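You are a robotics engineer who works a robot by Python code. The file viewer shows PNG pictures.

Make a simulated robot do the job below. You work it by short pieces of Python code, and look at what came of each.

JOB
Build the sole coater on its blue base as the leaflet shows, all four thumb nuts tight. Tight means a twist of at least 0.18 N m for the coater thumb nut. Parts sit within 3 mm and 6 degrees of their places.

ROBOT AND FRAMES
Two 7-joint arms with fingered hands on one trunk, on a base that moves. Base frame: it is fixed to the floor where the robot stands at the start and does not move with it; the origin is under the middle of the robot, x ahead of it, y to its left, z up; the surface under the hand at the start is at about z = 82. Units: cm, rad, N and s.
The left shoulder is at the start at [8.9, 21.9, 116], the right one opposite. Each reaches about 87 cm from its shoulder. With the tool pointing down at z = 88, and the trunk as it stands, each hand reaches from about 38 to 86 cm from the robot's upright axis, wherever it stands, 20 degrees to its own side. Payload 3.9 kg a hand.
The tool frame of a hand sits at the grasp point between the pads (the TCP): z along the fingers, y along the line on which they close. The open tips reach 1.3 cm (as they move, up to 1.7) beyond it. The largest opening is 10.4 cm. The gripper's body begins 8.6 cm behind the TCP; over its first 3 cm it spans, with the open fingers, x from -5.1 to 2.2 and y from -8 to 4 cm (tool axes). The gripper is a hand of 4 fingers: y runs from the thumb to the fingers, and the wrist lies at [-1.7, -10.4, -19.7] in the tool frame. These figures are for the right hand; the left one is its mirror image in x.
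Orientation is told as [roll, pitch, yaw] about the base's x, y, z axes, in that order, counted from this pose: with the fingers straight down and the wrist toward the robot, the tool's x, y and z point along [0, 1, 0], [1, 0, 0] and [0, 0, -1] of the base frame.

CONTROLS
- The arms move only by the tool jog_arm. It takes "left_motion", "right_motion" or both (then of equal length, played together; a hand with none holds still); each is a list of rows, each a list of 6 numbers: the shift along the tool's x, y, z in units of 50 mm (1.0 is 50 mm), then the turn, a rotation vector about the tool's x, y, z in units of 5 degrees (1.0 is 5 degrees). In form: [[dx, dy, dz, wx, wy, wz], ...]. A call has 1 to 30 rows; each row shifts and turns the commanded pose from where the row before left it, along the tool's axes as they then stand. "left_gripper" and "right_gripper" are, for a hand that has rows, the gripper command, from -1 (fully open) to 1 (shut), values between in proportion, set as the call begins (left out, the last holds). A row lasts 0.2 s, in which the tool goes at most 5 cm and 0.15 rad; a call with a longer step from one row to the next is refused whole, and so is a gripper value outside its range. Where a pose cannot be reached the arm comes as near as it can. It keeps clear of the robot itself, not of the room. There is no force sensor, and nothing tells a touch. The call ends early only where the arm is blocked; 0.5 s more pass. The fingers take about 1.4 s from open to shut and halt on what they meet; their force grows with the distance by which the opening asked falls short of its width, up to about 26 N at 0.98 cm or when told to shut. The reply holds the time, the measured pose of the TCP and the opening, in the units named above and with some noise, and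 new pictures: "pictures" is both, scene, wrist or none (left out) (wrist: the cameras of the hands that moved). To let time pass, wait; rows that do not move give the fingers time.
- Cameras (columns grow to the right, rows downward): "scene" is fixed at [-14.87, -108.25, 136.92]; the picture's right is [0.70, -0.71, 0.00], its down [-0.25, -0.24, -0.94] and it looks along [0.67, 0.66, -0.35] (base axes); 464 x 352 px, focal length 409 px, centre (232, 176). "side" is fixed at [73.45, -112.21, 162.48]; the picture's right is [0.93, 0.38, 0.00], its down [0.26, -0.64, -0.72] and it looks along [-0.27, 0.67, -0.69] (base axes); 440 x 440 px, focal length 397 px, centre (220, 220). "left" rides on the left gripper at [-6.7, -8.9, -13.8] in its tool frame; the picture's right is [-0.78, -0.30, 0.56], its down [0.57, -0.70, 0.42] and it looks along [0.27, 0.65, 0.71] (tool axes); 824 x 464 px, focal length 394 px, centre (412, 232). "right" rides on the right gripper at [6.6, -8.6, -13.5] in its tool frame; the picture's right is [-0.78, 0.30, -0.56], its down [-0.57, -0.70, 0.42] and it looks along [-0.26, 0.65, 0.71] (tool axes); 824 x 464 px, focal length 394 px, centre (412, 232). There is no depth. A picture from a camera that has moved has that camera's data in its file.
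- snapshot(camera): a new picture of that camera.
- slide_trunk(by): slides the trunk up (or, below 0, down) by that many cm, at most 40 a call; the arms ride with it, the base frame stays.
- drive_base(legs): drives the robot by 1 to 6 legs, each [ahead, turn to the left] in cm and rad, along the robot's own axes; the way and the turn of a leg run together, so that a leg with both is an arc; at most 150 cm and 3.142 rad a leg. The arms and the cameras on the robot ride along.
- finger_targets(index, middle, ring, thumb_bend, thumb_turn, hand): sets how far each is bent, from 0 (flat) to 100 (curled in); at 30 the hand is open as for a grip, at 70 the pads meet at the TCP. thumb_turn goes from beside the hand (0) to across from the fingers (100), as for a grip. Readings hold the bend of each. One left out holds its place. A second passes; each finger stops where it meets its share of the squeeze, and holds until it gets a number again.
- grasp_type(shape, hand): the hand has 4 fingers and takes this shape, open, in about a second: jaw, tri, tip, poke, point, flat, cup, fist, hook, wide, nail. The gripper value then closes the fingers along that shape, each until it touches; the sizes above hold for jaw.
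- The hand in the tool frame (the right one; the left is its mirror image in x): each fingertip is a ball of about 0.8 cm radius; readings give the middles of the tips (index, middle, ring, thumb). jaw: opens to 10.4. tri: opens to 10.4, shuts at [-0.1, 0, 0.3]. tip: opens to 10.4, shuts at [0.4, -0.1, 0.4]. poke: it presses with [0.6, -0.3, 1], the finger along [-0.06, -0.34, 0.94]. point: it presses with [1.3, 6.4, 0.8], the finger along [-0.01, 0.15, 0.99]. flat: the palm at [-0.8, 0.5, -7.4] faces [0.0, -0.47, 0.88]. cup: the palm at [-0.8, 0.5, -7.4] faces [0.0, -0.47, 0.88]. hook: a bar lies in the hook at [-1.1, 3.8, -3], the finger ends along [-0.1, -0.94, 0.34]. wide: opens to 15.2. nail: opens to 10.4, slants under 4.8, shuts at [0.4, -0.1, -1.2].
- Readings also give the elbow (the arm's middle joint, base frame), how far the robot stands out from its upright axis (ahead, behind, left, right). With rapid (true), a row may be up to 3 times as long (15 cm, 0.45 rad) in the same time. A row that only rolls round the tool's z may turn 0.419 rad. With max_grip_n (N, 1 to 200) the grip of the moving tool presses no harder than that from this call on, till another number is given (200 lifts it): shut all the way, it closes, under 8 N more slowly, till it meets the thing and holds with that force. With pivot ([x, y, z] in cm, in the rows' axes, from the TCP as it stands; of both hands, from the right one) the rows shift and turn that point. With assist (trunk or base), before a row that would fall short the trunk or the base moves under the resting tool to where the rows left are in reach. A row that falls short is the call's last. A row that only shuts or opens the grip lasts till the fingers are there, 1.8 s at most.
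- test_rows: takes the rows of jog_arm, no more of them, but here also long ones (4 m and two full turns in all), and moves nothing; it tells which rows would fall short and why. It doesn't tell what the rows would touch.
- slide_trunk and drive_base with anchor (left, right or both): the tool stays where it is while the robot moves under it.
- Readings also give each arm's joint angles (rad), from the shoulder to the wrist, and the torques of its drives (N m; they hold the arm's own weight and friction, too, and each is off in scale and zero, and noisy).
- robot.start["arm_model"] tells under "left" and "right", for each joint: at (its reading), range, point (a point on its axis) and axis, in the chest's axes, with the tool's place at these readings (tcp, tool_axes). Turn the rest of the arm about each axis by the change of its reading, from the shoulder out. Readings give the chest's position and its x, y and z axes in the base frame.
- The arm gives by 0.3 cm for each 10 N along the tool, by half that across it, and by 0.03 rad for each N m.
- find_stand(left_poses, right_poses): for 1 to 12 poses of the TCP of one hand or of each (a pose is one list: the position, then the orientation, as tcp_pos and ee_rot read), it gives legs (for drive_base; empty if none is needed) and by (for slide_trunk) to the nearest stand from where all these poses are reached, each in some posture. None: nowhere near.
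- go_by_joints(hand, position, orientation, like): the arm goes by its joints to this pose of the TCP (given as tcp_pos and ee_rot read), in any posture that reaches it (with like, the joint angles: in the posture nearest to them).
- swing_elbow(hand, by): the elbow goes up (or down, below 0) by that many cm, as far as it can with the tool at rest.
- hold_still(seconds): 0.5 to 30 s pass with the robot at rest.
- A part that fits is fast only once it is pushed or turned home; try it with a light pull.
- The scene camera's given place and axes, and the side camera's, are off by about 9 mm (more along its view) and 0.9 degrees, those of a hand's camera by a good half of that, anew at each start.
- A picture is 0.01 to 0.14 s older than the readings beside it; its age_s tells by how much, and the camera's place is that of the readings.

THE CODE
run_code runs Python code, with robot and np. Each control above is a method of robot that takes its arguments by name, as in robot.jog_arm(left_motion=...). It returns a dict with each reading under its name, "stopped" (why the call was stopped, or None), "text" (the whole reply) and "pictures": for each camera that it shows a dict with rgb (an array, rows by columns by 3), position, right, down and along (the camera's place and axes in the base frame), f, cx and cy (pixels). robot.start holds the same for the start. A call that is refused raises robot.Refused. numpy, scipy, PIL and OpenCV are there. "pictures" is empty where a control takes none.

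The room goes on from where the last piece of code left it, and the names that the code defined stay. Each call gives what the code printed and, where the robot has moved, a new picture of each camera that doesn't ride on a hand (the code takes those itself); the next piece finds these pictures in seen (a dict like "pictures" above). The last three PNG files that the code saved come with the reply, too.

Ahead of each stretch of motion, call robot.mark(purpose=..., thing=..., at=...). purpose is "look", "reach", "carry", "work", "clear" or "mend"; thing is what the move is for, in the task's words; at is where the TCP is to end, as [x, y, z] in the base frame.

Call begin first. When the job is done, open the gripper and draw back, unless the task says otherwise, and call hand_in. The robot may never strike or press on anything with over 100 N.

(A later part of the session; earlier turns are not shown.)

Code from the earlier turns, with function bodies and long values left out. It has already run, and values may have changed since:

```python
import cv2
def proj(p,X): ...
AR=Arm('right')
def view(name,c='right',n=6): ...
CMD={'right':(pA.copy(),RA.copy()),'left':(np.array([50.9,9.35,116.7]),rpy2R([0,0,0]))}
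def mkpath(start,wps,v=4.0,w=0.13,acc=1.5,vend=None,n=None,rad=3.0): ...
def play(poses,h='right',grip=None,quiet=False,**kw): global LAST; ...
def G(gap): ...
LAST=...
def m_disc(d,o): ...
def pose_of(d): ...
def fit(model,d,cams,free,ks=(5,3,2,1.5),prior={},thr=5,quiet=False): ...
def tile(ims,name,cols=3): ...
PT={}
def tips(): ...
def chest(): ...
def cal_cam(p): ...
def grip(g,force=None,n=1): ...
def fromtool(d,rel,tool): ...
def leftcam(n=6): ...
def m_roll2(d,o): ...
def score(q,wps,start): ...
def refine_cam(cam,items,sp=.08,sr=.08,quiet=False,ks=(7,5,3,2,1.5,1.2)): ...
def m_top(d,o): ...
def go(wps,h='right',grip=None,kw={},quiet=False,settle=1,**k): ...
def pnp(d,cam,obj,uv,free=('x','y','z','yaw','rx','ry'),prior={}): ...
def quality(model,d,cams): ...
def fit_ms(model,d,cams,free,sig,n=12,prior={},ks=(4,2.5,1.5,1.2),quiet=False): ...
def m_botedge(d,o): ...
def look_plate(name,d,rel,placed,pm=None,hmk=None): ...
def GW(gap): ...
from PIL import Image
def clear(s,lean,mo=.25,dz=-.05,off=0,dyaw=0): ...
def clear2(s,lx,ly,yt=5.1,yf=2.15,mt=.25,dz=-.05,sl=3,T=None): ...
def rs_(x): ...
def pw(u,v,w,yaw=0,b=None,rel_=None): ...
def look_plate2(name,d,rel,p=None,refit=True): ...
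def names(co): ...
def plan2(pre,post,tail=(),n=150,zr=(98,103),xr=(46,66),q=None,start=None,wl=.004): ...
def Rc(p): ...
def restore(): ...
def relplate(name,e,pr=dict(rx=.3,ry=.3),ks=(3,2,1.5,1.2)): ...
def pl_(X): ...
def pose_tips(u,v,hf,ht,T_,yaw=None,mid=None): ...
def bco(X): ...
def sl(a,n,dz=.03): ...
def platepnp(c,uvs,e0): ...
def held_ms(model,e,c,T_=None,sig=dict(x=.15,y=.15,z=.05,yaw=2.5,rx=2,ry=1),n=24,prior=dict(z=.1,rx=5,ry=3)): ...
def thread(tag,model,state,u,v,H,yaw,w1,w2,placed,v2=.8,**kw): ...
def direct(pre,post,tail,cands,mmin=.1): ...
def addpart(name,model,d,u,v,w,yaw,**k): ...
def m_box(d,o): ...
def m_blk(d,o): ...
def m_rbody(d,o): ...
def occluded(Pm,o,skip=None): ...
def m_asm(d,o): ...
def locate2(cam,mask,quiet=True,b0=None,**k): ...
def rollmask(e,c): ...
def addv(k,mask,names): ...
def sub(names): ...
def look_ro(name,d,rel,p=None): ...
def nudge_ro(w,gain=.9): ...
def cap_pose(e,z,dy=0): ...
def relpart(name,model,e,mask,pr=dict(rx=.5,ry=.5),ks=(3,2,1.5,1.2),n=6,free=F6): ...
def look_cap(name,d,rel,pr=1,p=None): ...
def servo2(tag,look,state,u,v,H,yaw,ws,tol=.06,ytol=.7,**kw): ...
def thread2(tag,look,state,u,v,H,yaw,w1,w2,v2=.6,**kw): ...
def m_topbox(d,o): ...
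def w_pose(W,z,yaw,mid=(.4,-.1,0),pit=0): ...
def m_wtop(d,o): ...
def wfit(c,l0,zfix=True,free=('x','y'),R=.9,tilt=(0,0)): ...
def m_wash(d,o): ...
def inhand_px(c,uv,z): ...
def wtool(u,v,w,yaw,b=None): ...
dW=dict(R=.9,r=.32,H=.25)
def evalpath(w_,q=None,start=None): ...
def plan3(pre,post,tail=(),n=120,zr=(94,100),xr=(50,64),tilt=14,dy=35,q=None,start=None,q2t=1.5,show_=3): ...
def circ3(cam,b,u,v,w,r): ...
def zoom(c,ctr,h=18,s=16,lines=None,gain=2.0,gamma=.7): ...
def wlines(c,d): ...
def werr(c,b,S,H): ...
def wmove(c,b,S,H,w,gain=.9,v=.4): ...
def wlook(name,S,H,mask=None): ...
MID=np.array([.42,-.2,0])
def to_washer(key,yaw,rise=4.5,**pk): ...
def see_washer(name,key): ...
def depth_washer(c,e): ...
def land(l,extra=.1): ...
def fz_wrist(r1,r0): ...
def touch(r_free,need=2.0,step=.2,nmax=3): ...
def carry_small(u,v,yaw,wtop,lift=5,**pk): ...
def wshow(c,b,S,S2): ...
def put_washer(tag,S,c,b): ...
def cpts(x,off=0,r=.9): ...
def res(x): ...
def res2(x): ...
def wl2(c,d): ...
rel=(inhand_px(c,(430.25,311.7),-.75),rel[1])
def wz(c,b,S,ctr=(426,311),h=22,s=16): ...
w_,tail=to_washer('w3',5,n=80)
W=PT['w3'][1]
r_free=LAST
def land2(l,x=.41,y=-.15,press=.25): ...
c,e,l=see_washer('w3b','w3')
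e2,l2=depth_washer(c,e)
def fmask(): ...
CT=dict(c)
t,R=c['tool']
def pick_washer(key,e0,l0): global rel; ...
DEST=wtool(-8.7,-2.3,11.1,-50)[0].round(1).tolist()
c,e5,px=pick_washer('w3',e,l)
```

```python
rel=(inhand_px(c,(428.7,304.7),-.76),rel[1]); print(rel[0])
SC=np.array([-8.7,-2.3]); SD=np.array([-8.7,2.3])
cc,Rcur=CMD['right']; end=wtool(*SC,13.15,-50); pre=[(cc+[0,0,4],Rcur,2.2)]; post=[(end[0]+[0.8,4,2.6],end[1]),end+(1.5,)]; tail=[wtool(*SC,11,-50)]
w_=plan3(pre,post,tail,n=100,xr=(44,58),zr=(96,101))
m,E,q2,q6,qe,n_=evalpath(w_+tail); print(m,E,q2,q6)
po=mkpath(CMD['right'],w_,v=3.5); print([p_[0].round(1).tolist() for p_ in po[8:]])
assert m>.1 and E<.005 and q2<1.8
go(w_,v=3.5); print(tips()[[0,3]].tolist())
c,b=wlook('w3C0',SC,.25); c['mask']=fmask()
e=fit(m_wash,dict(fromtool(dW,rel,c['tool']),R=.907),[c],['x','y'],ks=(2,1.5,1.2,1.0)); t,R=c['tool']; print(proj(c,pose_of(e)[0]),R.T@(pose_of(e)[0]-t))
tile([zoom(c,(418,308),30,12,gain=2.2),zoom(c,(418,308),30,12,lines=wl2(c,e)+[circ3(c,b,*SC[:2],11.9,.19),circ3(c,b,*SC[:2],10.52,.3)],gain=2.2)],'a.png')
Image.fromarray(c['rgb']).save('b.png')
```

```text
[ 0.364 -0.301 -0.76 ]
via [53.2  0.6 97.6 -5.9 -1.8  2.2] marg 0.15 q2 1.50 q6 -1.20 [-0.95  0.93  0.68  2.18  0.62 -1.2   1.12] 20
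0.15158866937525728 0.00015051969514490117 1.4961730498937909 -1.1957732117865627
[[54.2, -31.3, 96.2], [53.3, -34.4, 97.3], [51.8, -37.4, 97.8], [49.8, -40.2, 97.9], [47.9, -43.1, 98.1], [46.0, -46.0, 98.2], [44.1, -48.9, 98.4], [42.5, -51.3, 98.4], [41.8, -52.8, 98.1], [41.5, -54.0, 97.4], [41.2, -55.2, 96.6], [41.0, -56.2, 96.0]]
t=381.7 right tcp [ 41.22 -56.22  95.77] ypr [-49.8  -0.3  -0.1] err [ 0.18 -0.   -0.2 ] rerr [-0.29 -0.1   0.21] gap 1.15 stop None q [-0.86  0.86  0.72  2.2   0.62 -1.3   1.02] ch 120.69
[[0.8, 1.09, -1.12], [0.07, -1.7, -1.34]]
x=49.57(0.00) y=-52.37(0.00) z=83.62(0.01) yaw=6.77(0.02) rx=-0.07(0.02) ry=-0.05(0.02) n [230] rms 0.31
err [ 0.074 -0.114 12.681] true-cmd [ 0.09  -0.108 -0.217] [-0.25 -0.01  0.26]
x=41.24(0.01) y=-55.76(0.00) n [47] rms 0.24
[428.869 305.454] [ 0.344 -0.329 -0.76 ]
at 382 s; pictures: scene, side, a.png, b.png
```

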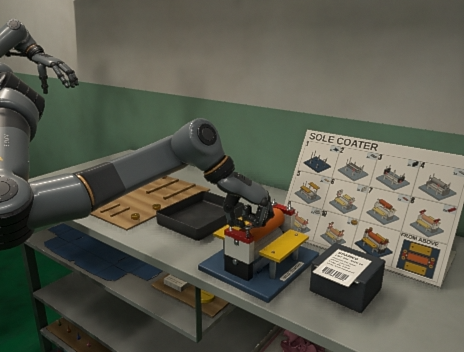

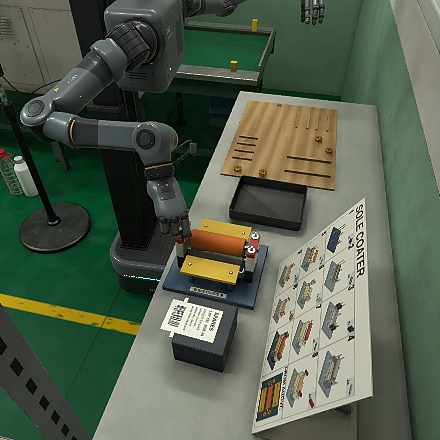

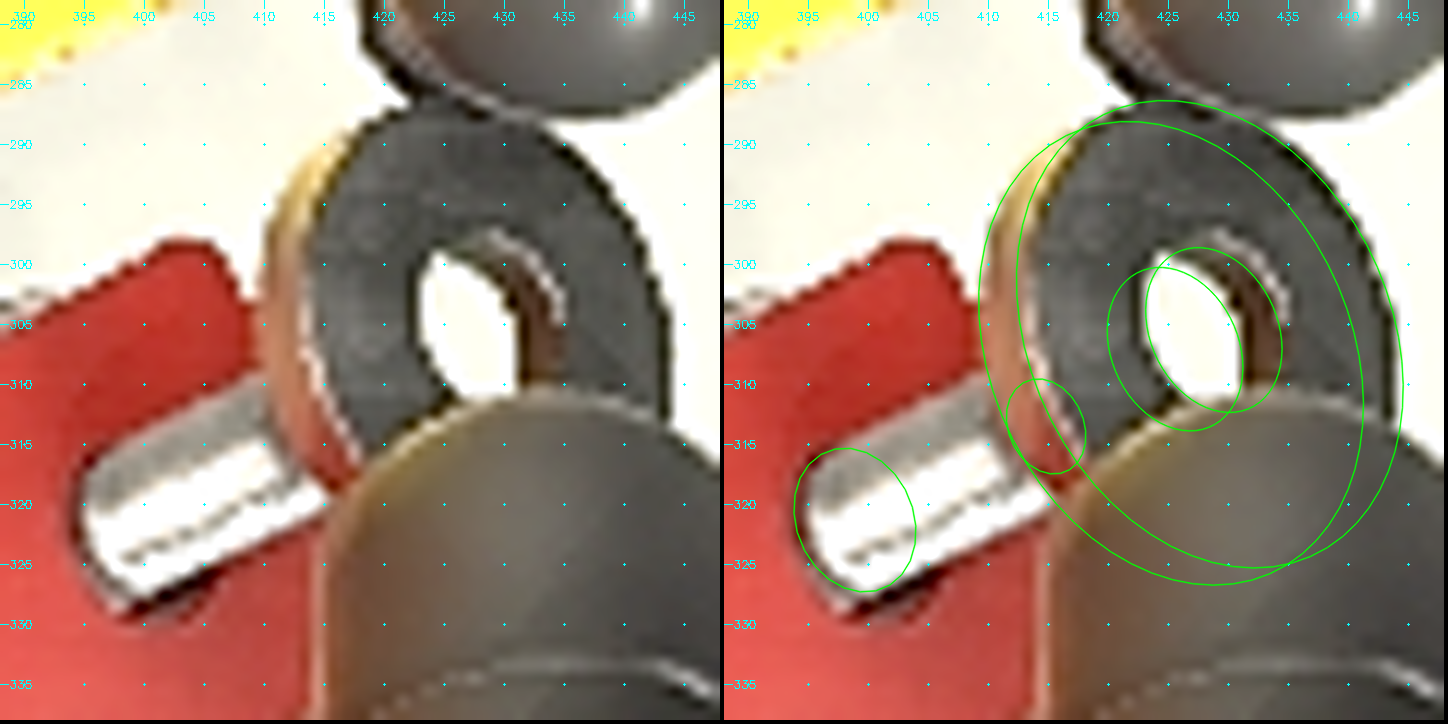

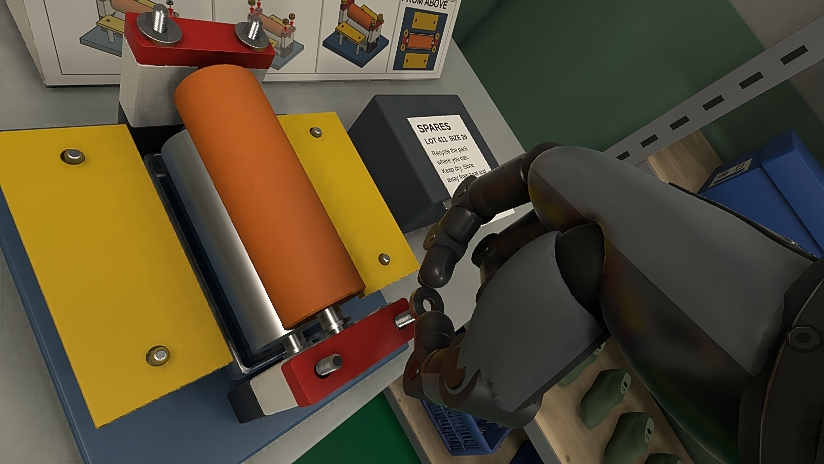

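```python
t,R=c['tool']
e5=fit(m_wash,dict(e,rx=0,ry=0,yaw=0),[c],['x','y','z','rx','ry'],ks=(1.5,1.2,1.0),prior=dict(z=.05,rx=10,ry=10)); print((R.T@(pose_of(e5)[0]-t)).round(2),(R.T@pose_of(e5)[1][:,2]).round(3),proj(c,pose_of(e5)[0]))
def studl(c,b,S,w0=10.52):
    tb,Rb=pose_of(b); P0=tb+Rb@[S[0],S[1],w0]; P1=tb+Rb@[S[0],S[1],11.8]; n=np.cross(P1-P0,P0-c['position']); n/=np.linalg.norm(n)
    return [circ3(c,b,*S[:2],11.9,.19),circ3(c,b,*S[:2],w0,.295)]+[proj(c,np.array([P0+s*n*.295,P1+s*n*.295])) for s in(1,-1)]
tile([zoom(c,(428,305),22,16,gain=1.6,lines=wl2(c,e5)),zoom(c,(405,318),16,22,gain=1.2,lines=studl(c,b,SC)),zoom(c,(330,364),20,18,gain=1.4,lines=studl(c,b,SD)),zoom(c,(330,364),20,18,gain=1.4)],'a.png',cols=2)
```

```text
x=41.25(0.01) y=-55.77(0.04) z=96.54(0.05) rx=-0.81(0.53) ry=-4.27(1.13) n [49] rms 0.20
[ 0.34 -0.32 -0.75] [-0.05  -0.054 -0.997] [428.832 305.422]
at 382 s; pictures: a.png
```

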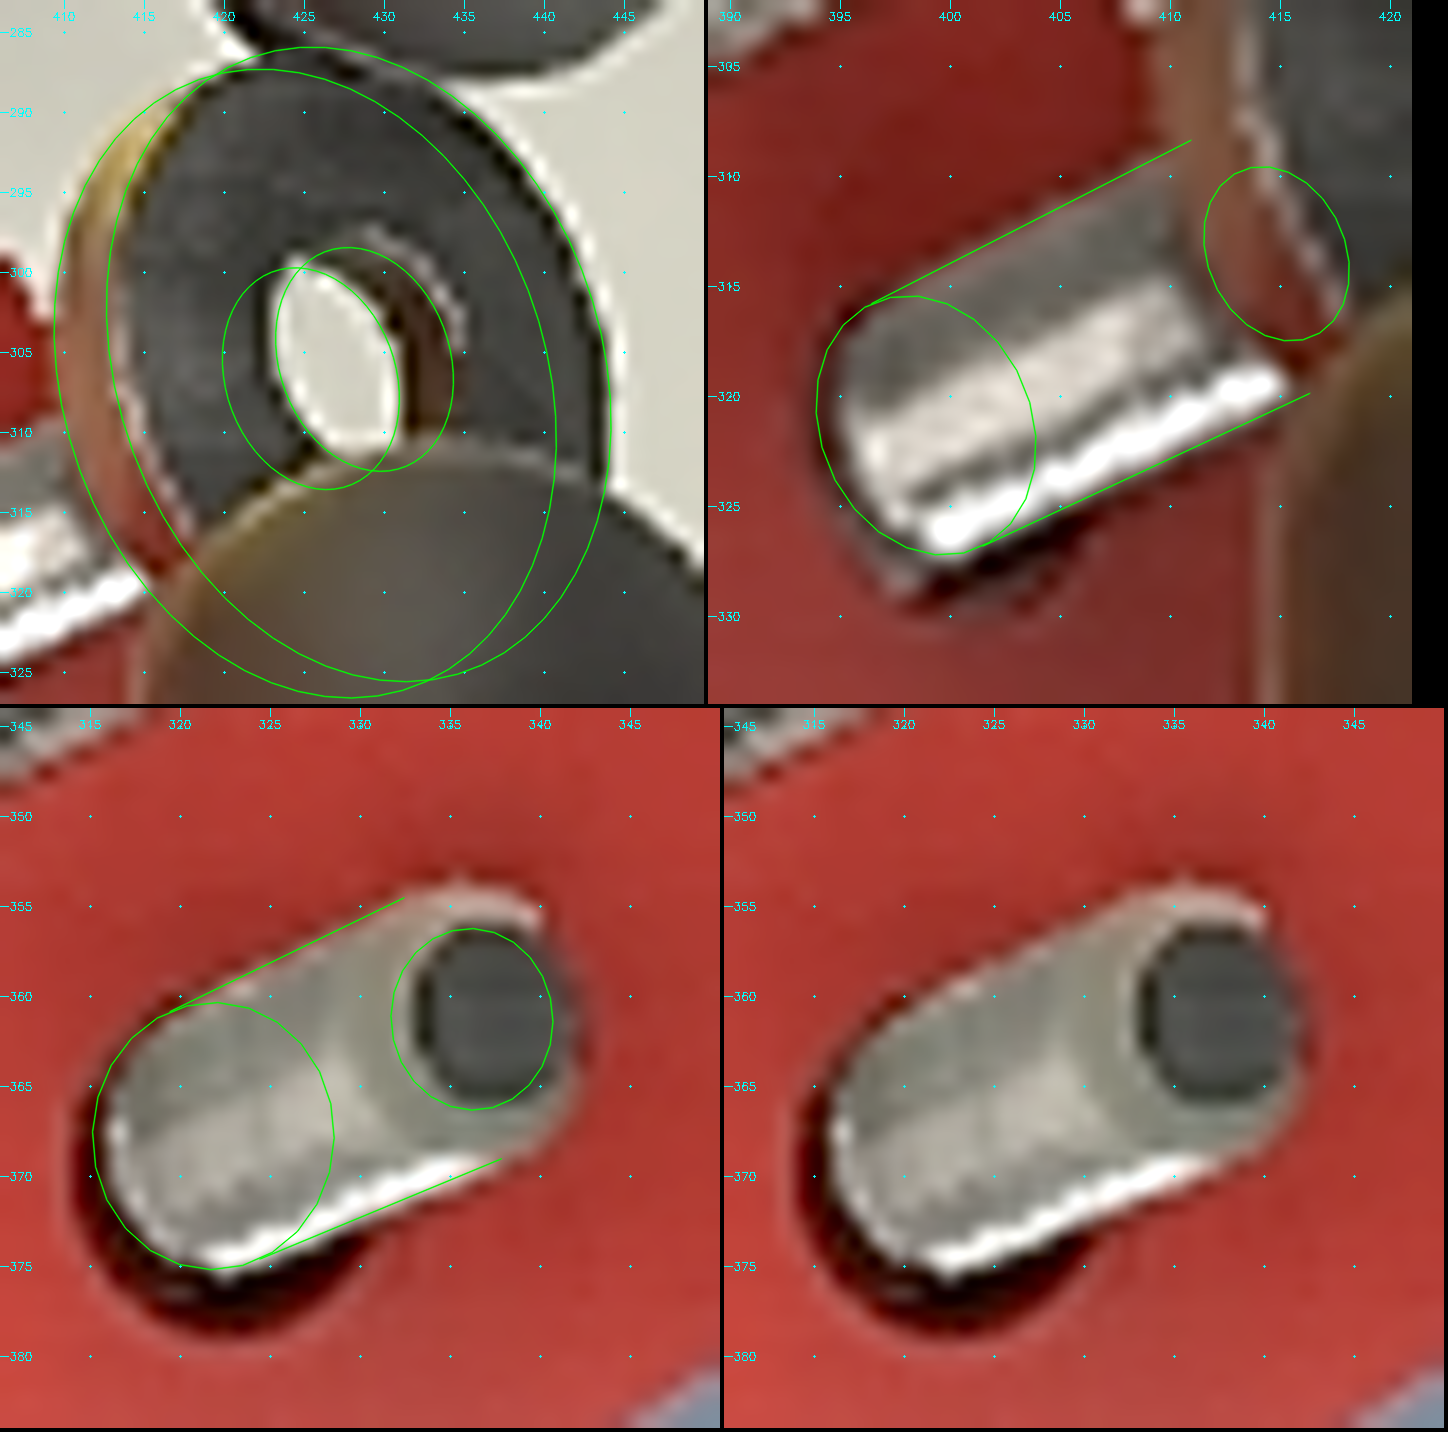

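```python
t,R=c['tool']; rel=(inhand_px(c,(428.85,305.25),-.76),R.T@pose_of(e5)[1]); 
# use the hole's lower mouth as the reference
rel_top=rel; rel=(rel[0]+np.array([.05,.054,0])*.25,np.diag([1,-1,-1.])); SC=np.array([-8.715,-2.3])
def wz(c,b,S,ctr=(426,306),h=22,s=16):
    return [zoom(c,ctr,h,s,gain=1.8),zoom(c,ctr,h,s,lines=wl2(c,fromtool(dW,rel_top,c['tool']))+[circ3(c,b,*S[:2],11.97,.19),circ3(c,b,*S[:2],10.52,.3)],gain=1.8)]
print(werr(c,b,SC,.25))
wmove(c,b,SC,.25,12.2,gain=.7,v=.3); c,b=wlook('w3C1',SC,.25); print(tips()[[0,3]].tolist())
tile(wz(c,b,SC),'a.png')
```

```text
[ 0.083 -0.111 12.681]
x=49.48(0.00) y=-52.40(0.00) z=83.58(0.01) yaw=6.79(0.02) rx=-0.07(0.03) ry=-0.11(0.02) n [224] rms 0.33
err [ 0.101 -0.083 12.268] true-cmd [ 0.17  -0.148 -0.149] [-0.29  0.09  0.27]
[[0.8, 1.09, -1.12], [0.07, -1.7, -1.34]]
at 382 s; pictures: scene, side, a.png
```

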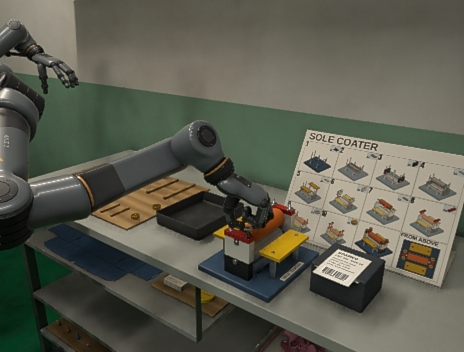

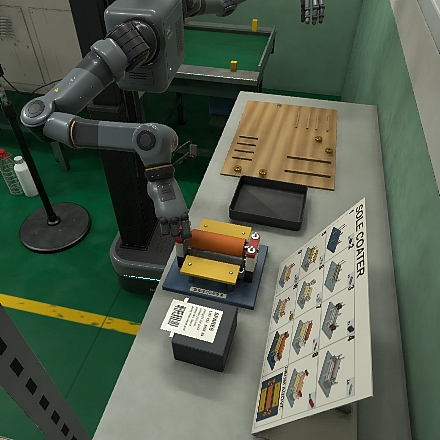

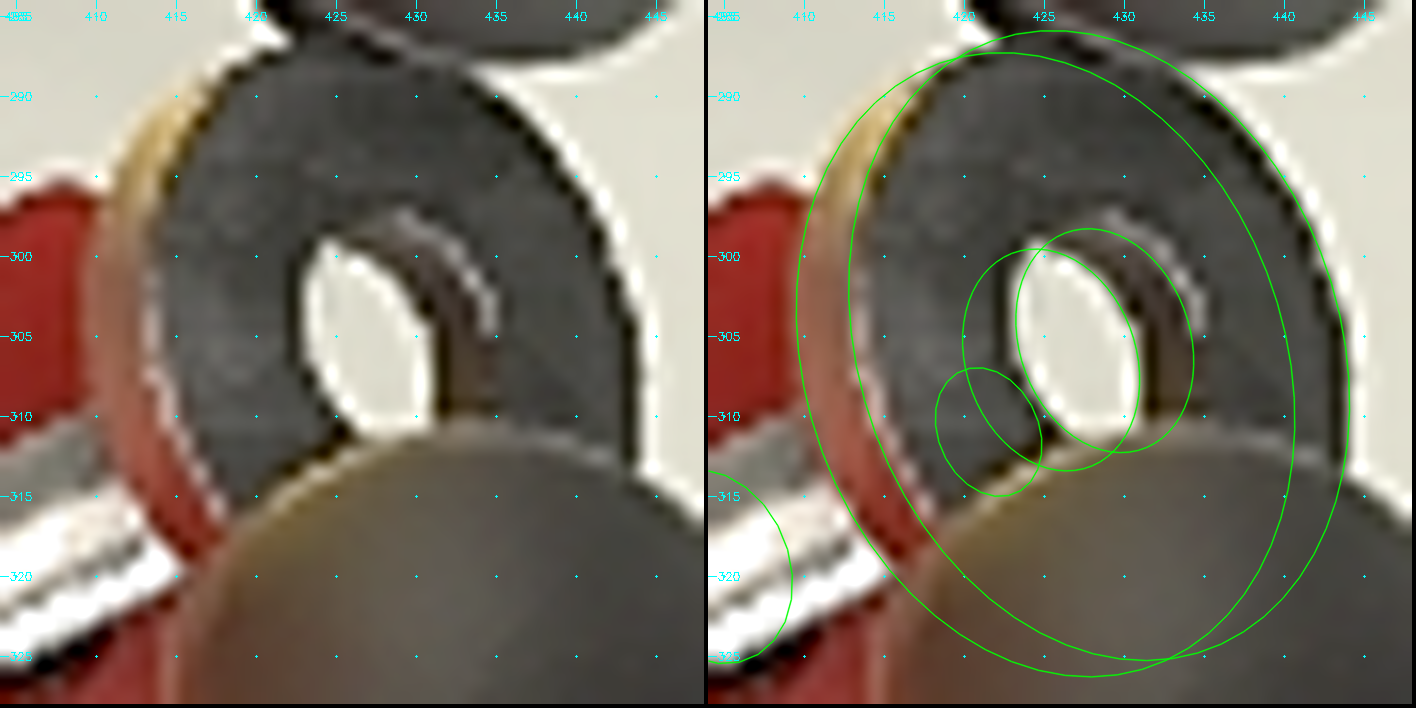

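```python
wmove(c,b,SC,.25,12.1,gain=1.0,v=.15); c,b=wlook('w3C2',SC,.25); print(tips()[[0,3]].tolist())
tile(wz(c,b,SC),'a.png')
```

```text
x=49.49(0.00) y=-52.34(0.00) z=83.62(0.01) yaw=6.83(0.02) rx=-0.07(0.03) ry=-0.07(0.02) n [219] rms 0.32
err [ 0.017  0.032 12.112] true-cmd [ 0.183 -0.114 -0.137] [-0.29  0.04  0.27]
[[0.8, 1.09, -1.12], [0.07, -1.7, -1.34]]
at 383 s; pictures: scene, side, a.png
```

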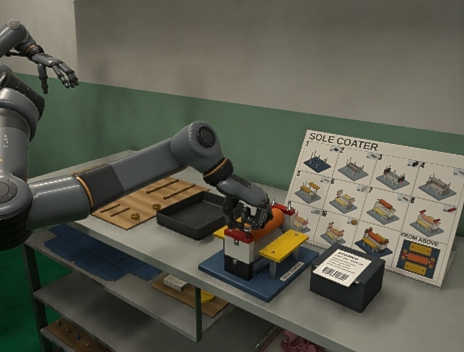

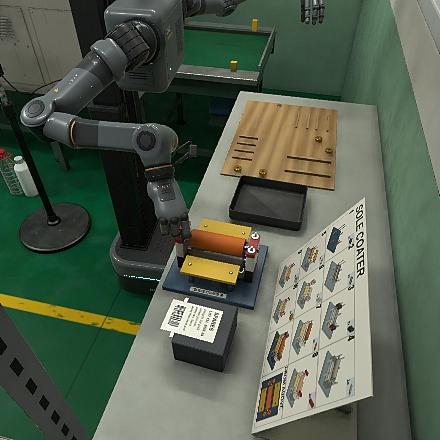

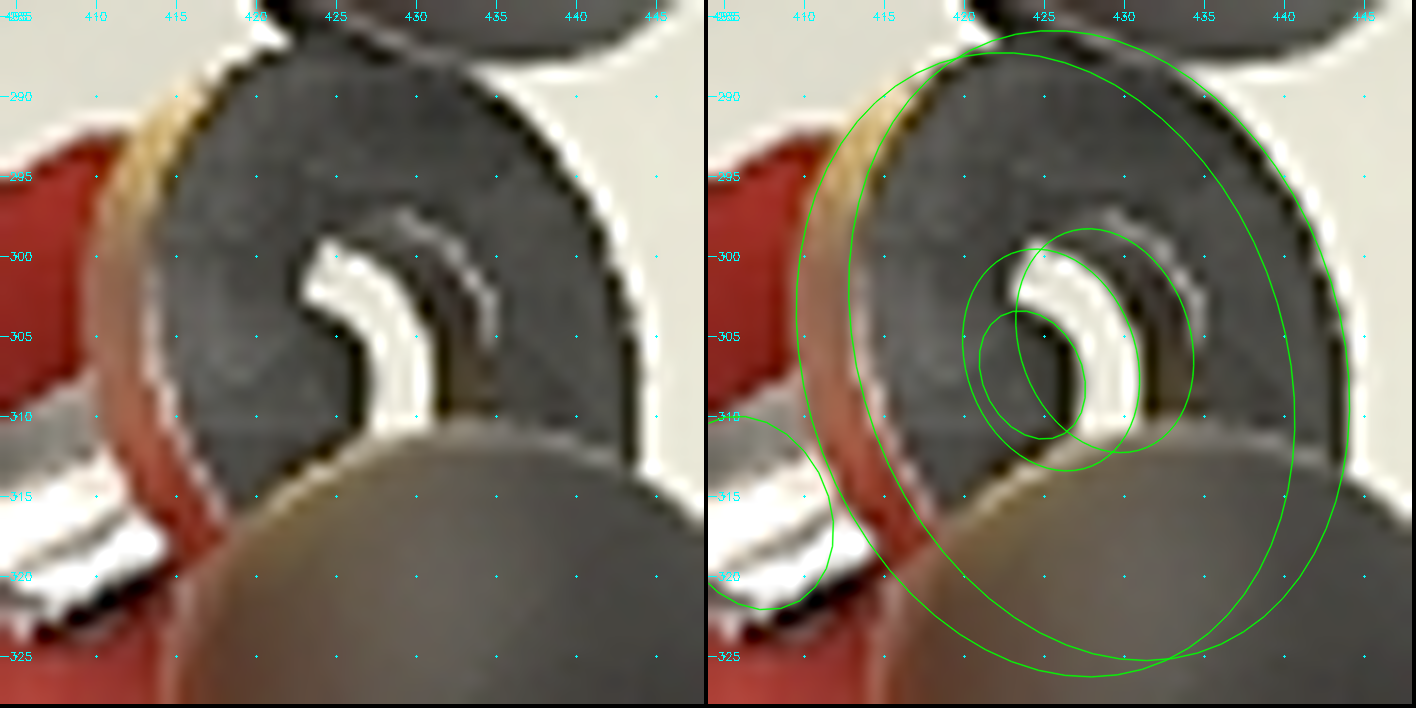

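```python
wmove(c,b,SC,.25,11.75,gain=.8,v=.15); c,b=wlook('w3C3',SC,.25); print(tips()[[0,3]].tolist())
tile(wz(c,b,SC),'a.png')
```

```text
x=49.45(0.00) y=-52.39(0.00) z=83.62(0.01) yaw=6.84(0.02) rx=-0.01(0.03) ry=-0.13(0.02) n [207] rms 0.32
err [-0.031 -0.029 11.741] true-cmd [ 0.153 -0.153 -0.145] [-0.29  0.01  0.3 ]
[[0.8, 1.09, -1.12], [0.07, -1.7, -1.34]]
at 384 s; pictures: scene, side, a.png
```

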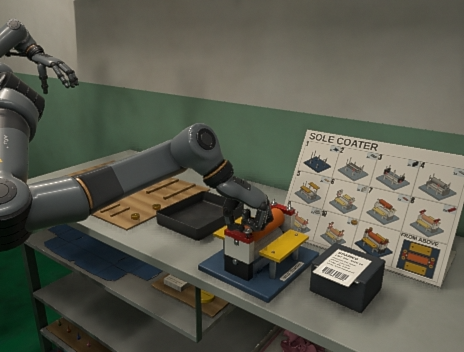

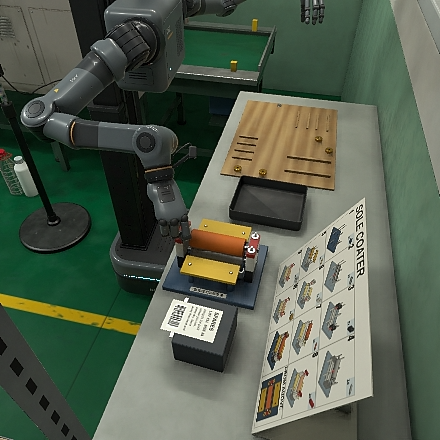

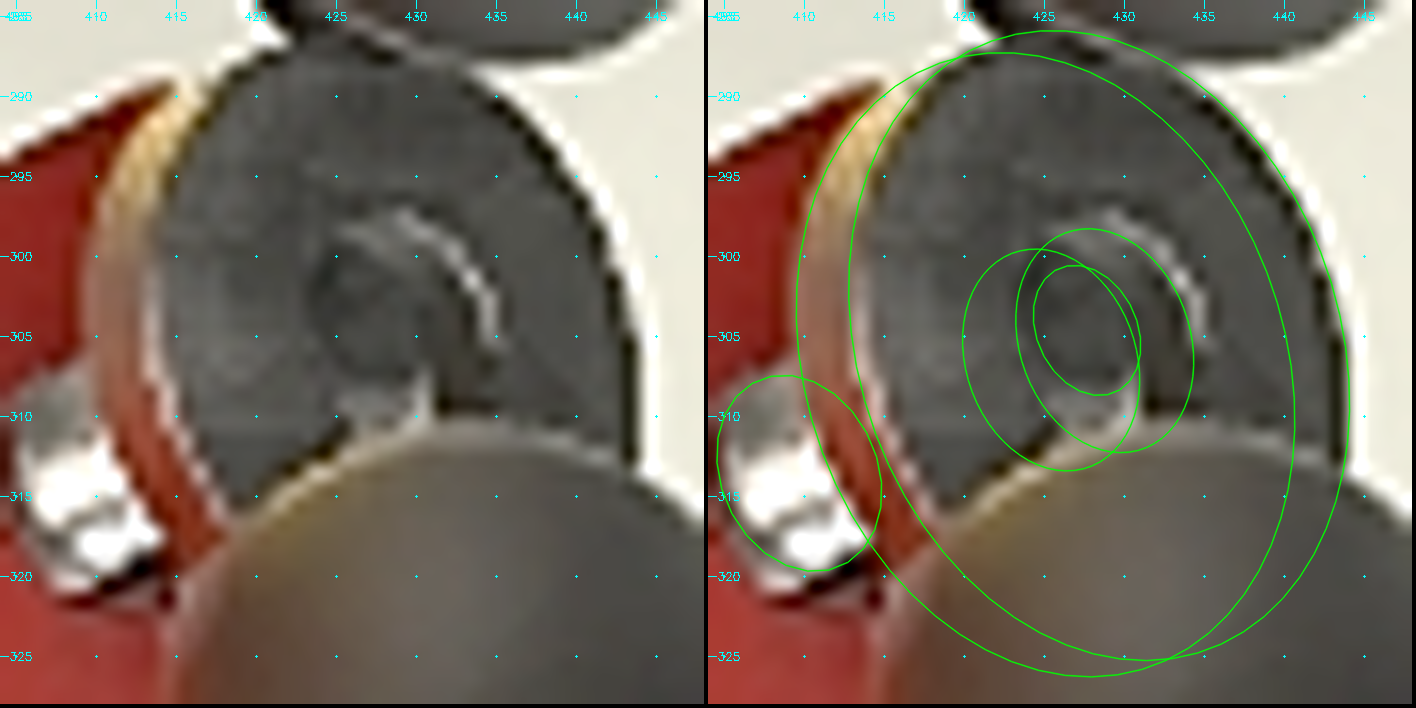

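```python
cc,Rcur=CMD['right']; tb,Rb=pose_of(b); d=Rb@[.035,.03,0]
go([(cc+d+[0,0,-.15],Rcur,.15),(cc+d+[0,0,-.72],Rcur,.22)],rad=.05); c,b=wlook('w3C4',SC,.25); print(tips()[[0,3]].tolist())
tile(wz(c,b,SC),'a.png')
```

```text
t=385.3 right tcp [ 41.02 -56.07  94.28] ypr [-49.8  -0.3  -0.1] err [ 0.13 -0.    0.04] rerr [-0.29 -0.1   0.21] gap 1.15 stop None q [-0.85  0.85  0.68  2.2   0.58 -1.27  1.03] ch 120.69
x=49.47(0.00) y=-52.38(0.00) z=83.57(0.01) yaw=6.83(0.02) rx=-0.06(0.03) ry=-0.05(0.02) n [188] rms 0.31
err [-0.015  0.042 11.135] true-cmd [ 0.13  -0.115 -0.032] [-0.33 -0.04  0.3 ]
[[0.8, 1.09, -1.12], [0.07, -1.7, -1.34]]
at 385 s; pictures: scene, side, a.png
```

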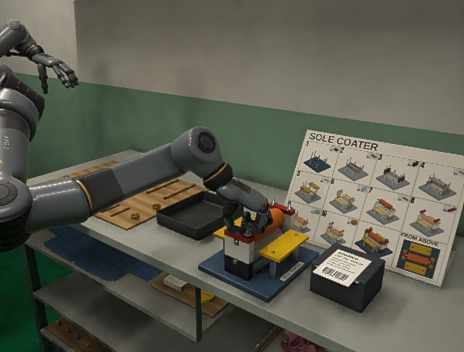

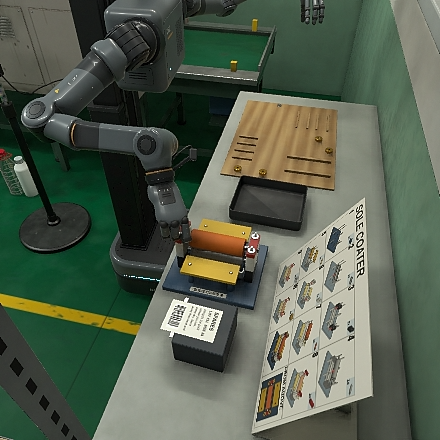

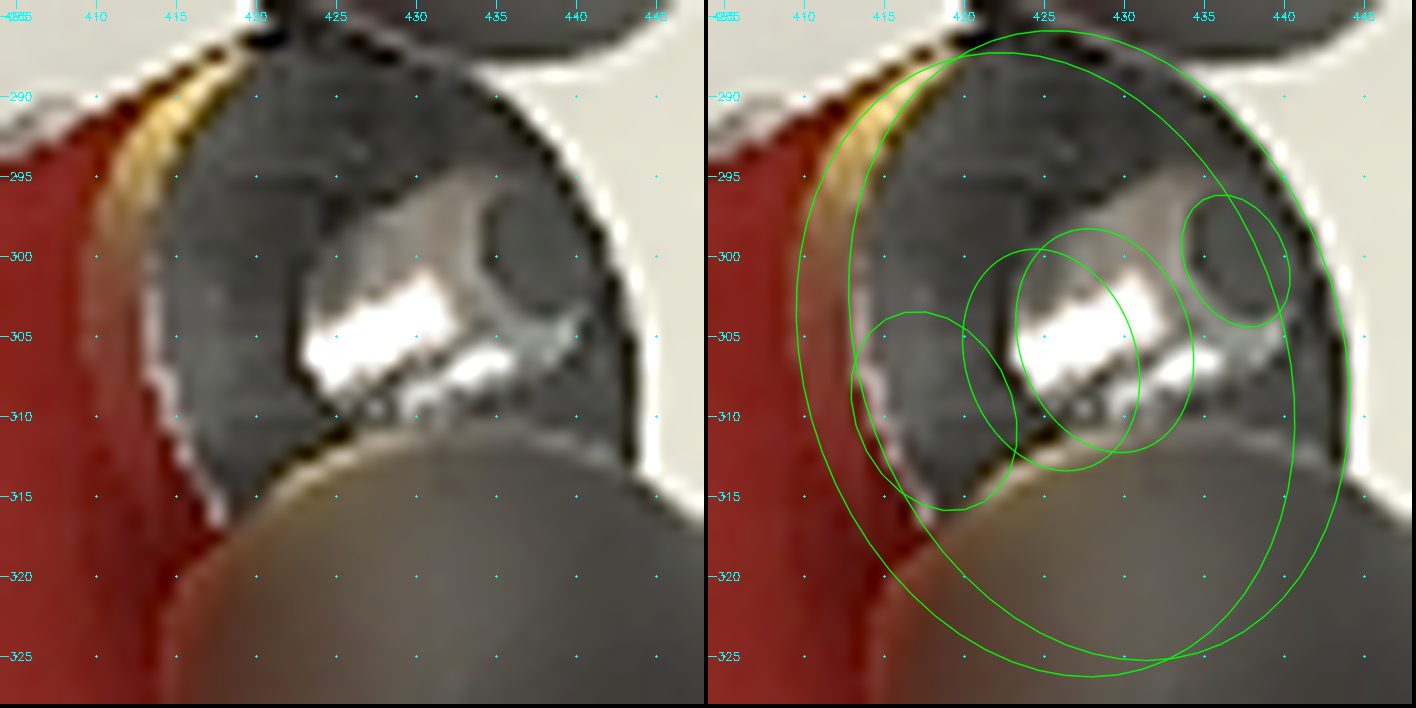

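```python
robot.mark(purpose='clear',thing='washer',at=CMD['right'][0].round(1).tolist())
grip(G(2.5),n=2)
c,b=wlook('w3C5',SC,.25)
tile([zoom(c,(426,306),30,12,gain=1.8,lines=[circ3(c,b,*SC[:2],10.8,.9),circ3(c,b,*SC[:2],11.97,.19)])],'a.png')
for yaw in (30,50):
    w_,tail=to_washer('w4',yaw,n=100,xr=(44,62),zr=(94,100))
    m,E,q2,q6,qe,n_=evalpath(w_+tail); print(m,E,q2,q6,qe.round(2)); globals()[f'W_{yaw}']=w_
    ch,Rh=chest(); t_,R_,Pj,A=AR.fk(qe,True); print((ch+Pj@Rh.T).round(0))
lc=leftcam(8); e=fit(m_wtop,dict(PT['w4'][1],H=.25),[lc],['x','y'],ks=(3,2,1.5))
```

```text
t=386.6 right tcp [ 41.03 -56.07  94.28] ypr [-49.8  -0.3  -0.1] err [ 0.14 -0.    0.04] rerr [-0.29 -0.1   0.21] gap 2.59 stop None q [-0.85  0.85  0.68  2.19  0.58 -1.27  1.03] ch 120.69
 tips [[0.92, 2.0, -1.22], [-1.12, -0.41, -4.57], [-2.95, -0.72, -5.47], [0.08, -2.01, -1.28]] [71.0, 93.0, 95.0, 50.0, 100.0]
x=49.47(0.00) y=-52.39(0.00) z=83.59(0.01) yaw=6.85(0.02) rx=-0.04(0.03) ry=-0.06(0.02) n [182] rms 0.30
err [-0.     0.049 11.12 ] true-cmd [ 0.144 -0.107 -0.047] [-0.35 -0.03  0.28]
via [57.   0.3 97.  -6.6  2.  -6.1] marg 0.17 q2 1.49 q6 -1.25 [ 1.05 -0.08 -1.46  1.26  0.36 -1.25  1.43] 31
0.17489922999426133 0.0001822054159642156 1.4943488407017111 -1.2484602321714098 [ 1.05 -0.08 -1.46  1.26  0.36 -1.25  1.43]
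[[ 10. -13. 121.]
 [ 13. -20. 122.]
 [ 20. -16. 117.]
 [ 33.  -6. 106.]
 [ 34.   5. 102.]
 [ 33.  29. 102.]
 [ 36.  30.  98.]]
via [57.9  0.4 96.9 11.6  2.5  8.1] marg 0.14 q2 1.38 q6 -1.07 [ 0.97 -0.01 -1.37  1.32  0.39 -1.07  1.01] 31
0.14463151274500152 0.0001721201838228939 1.3841314110995928 -1.0675275668415756 [ 0.97 -0.01 -1.37  1.32  0.39 -1.07  1.01]
[[ 10. -13. 121.]
 [ 13. -20. 122.]
 [ 20. -17. 116.]
 [ 34.  -8. 104.]
 [ 34.   3. 101.]
 [ 36.  27. 102.]
 [ 38.  29.  98.]]
x=41.08(0.01) y=35.85(0.01) n [48] rms 0.27
at 387 s; pictures: scene, side, a.png
```

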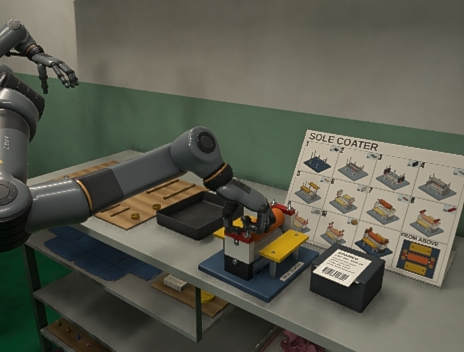

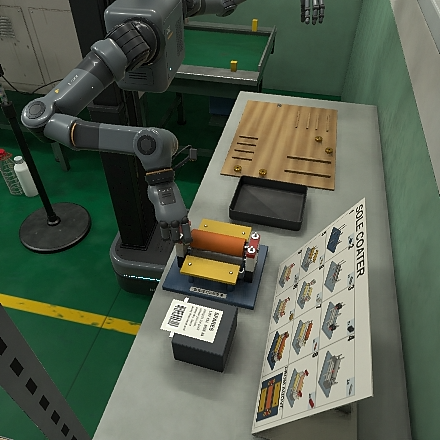

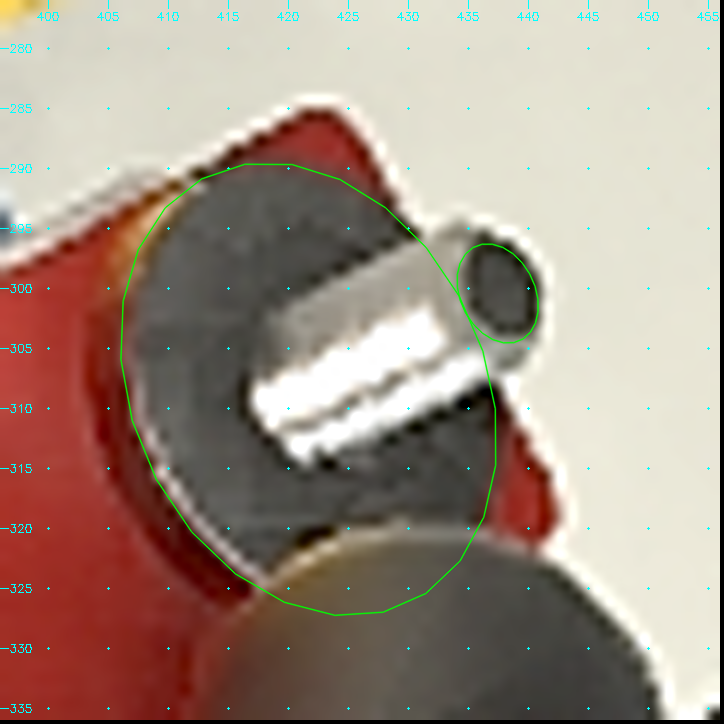

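```python
PT['w4']=(m_disc,dict(PT['w4'][1],x=41.1,y=35.8,H=.25)); W=PT['w4'][1]; w_=W_30; w_[-1]=w_pose(W,83.6,30,MID)+(2,)
po=mkpath(CMD['right'],w_); print([p_[0].round(1).tolist() for p_ in po[:10]])
robot.mark(purpose='reach',thing='washer',at=w_pose(W,82.3,30,MID)[0].round(1).tolist())
go(w_); r_free=LAST
c,e,l=see_washer('w4a','w4'); e2,l2=depth_washer(c,e); print(l2.round(2),tips()[[0,3]].tolist())
tile([zoom(c,(420,305),60,7,gain=1.6,lines=wlines(c,e))],'a.png',cols=2)
```

```text
[[40.9, -56.1, 95.7], [40.9, -56.0, 97.5], [41.4, -55.1, 98.5], [42.9, -52.3, 98.5], [44.8, -48.9, 98.3], [46.7, -45.5, 98.1], [48.6, -42.1, 97.9], [50.4, -38.7, 97.7], [52.3, -35.3, 97.5], [54.2, -31.9, 97.3]]
t=393.7 right tcp [41.79 35.57 83.43] ypr [30.  0.  0.] err [ 0.31  0.03 -0.17] rerr [ 0.    0.   -0.03] gap 2.59 stop None q [ 1.2  -0.03 -1.56  1.31  0.5  -1.22  1.54] ch 120.56
x=41.10(0.01) y=35.82(0.01) n [41] rms 0.16
x=41.10(0.00) y=35.82(0.00) n [74] rms 0.16
in tool [ 0.55 -0.37  0.32]
x=41.11(0.06) y=35.82(0.01) z=83.09(0.07) r=0.33(0.01) n [40] rms 0.13
[ 0.54 -0.36  0.33] [[0.92, 2.0, -1.22], [-0.02, -2.17, -1.25]]
at 394 s; pictures: scene, side, a.png
```

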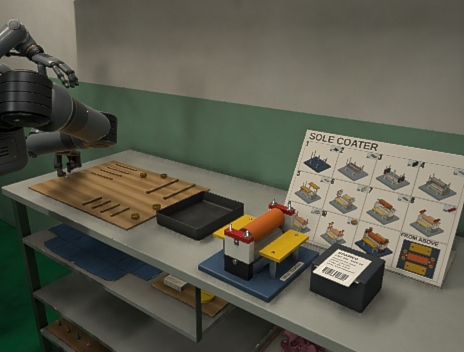

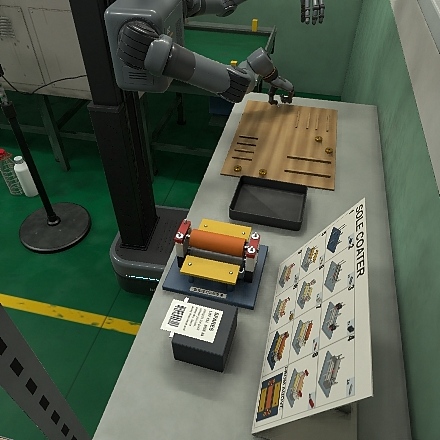

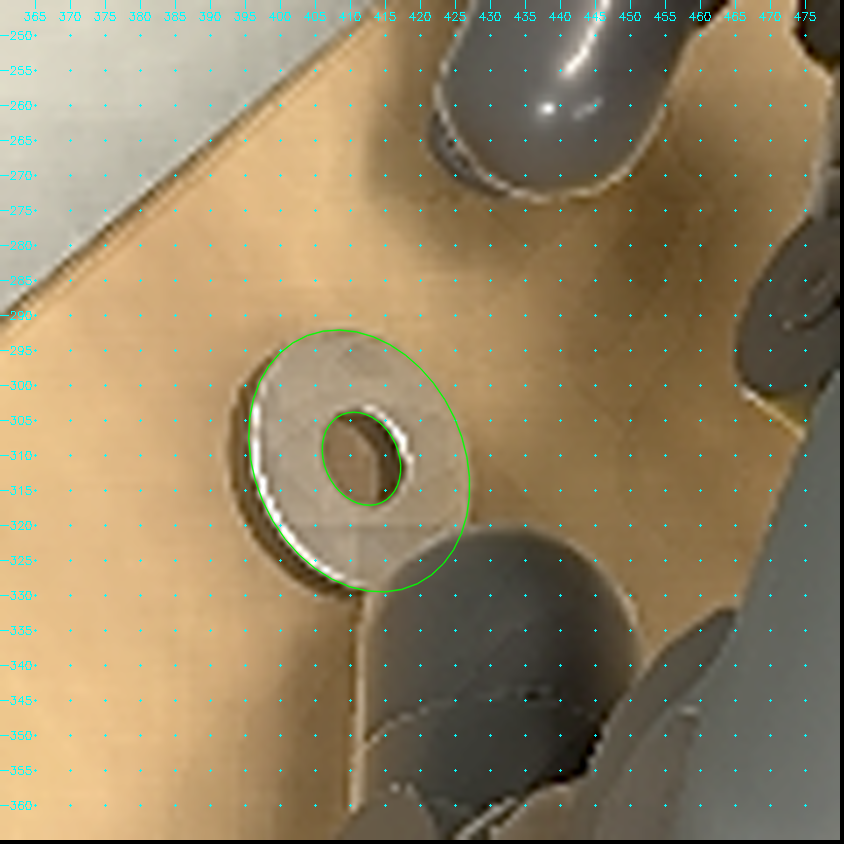

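```python
PT['w4']=(m_disc,dict(e))
land2((l+l2)/2)
c,e,l=see_washer('w4b','w4'); e2,l2=depth_washer(c,e); print(l2.round(2))
tile([zoom(c,(428,300),40,10,gain=1.6,lines=wlines(c,e))],'a.png',cols=2)
```

```text
t=395.0 right tcp [41.39 35.57 82.27] ypr [29.9 -0.2  0.2] err [0.16 0.02 0.19] rerr [ 0.31 -0.08 -0.09] gap 2.63 stop None q [ 1.28 -0.04 -1.66  1.3   0.58 -1.15  1.64] ch 120.78
Fz 7.3 [[0.9, 1.83, -1.16], [0.03, -1.99, -1.39]]
x=41.13(0.01) y=35.75(0.01) n [43] rms 0.23
x=41.12(0.00) y=35.75(0.00) n [73] rms 0.24
in tool [ 0.38 -0.11 -0.73]
x=41.02(0.05) y=35.77(0.01) z=83.23(0.06) r=0.32(0.01) n [43] rms 0.15
[ 0.44 -0.19 -0.86]
at 395 s; pictures: scene, side, a.png
```

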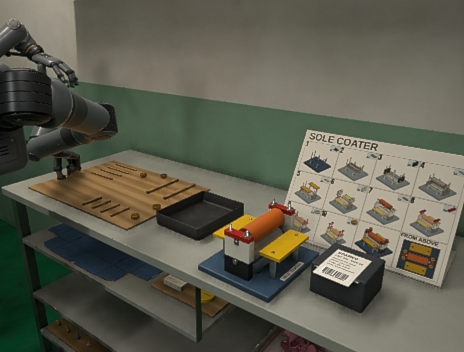

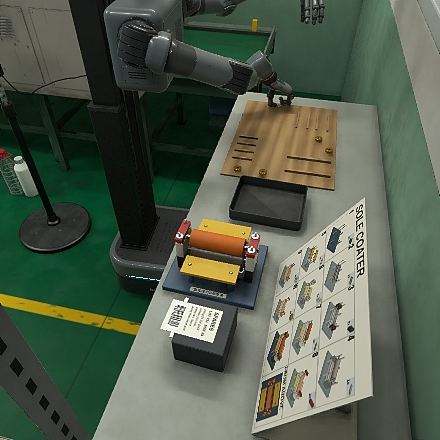

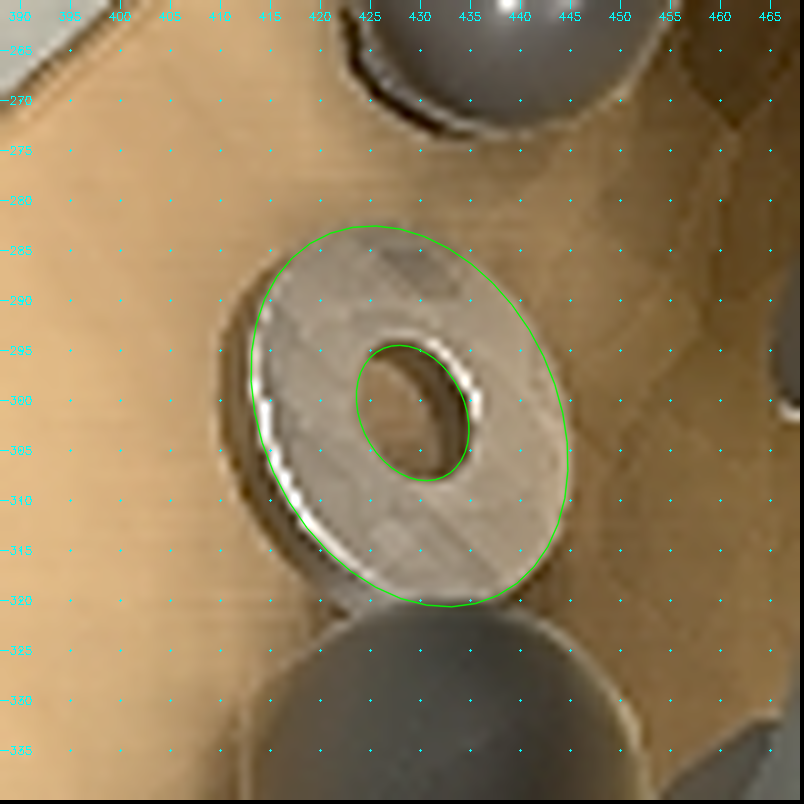

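```python
DEST=wtool(-8.7,2.3,11.2,-50)[0].round(1).tolist()
c,e5,px=pick_washer('w4',e,l); print(px)
```

```text
t=396.9 right tcp [41.5  35.63 82.31] ypr [29.9 -0.3  0.2] err [0.27 0.08 0.23] rerr [ 0.37 -0.18 -0.09] gap 1.22 stop None q [ 1.29 -0.04 -1.66  1.3   0.58 -1.15  1.64] ch 120.77
[[0.85, 1.17, -1.18], [-0.06, -1.7, -1.38]]
t=398.3 right tcp [41.53 35.53 84.51] ypr [29.9  0.1  0.1] err [ 0.3  -0.02 -0.17] rerr [ 0.02  0.08 -0.09] gap 1.1 stop None q [ 1.31 -0.01 -1.62  1.35  0.6  -1.2   1.61] ch 120.85
[[0.88, 1.02, -1.1], [-0.02, -1.69, -1.35]]
x=41.13(0.01) y=35.65(0.01) n [27] rms 0.29
x=41.05(0.09) y=35.69(0.01) z=85.36(0.11) rx=0.30(1.01) ry=0.32(1.21) n [51] rms 0.20
[ 0.43 -0.36 -0.8 ] [ 0.006  0.004 -1.   ]
-0.85 [ 0.46 -0.39 -0.85] [ -5.54 -11.12]
-0.75 [ 0.4  -0.32 -0.75] [ -6.43 -10.73]
-0.65 [ 0.35 -0.25 -0.65] [ -7.32 -10.34]
-0.55 [ 0.3  -0.18 -0.55] [-8.2  -9.95]
[427.805 304.654]
at 398 s; pictures: scene, side, a.png
```

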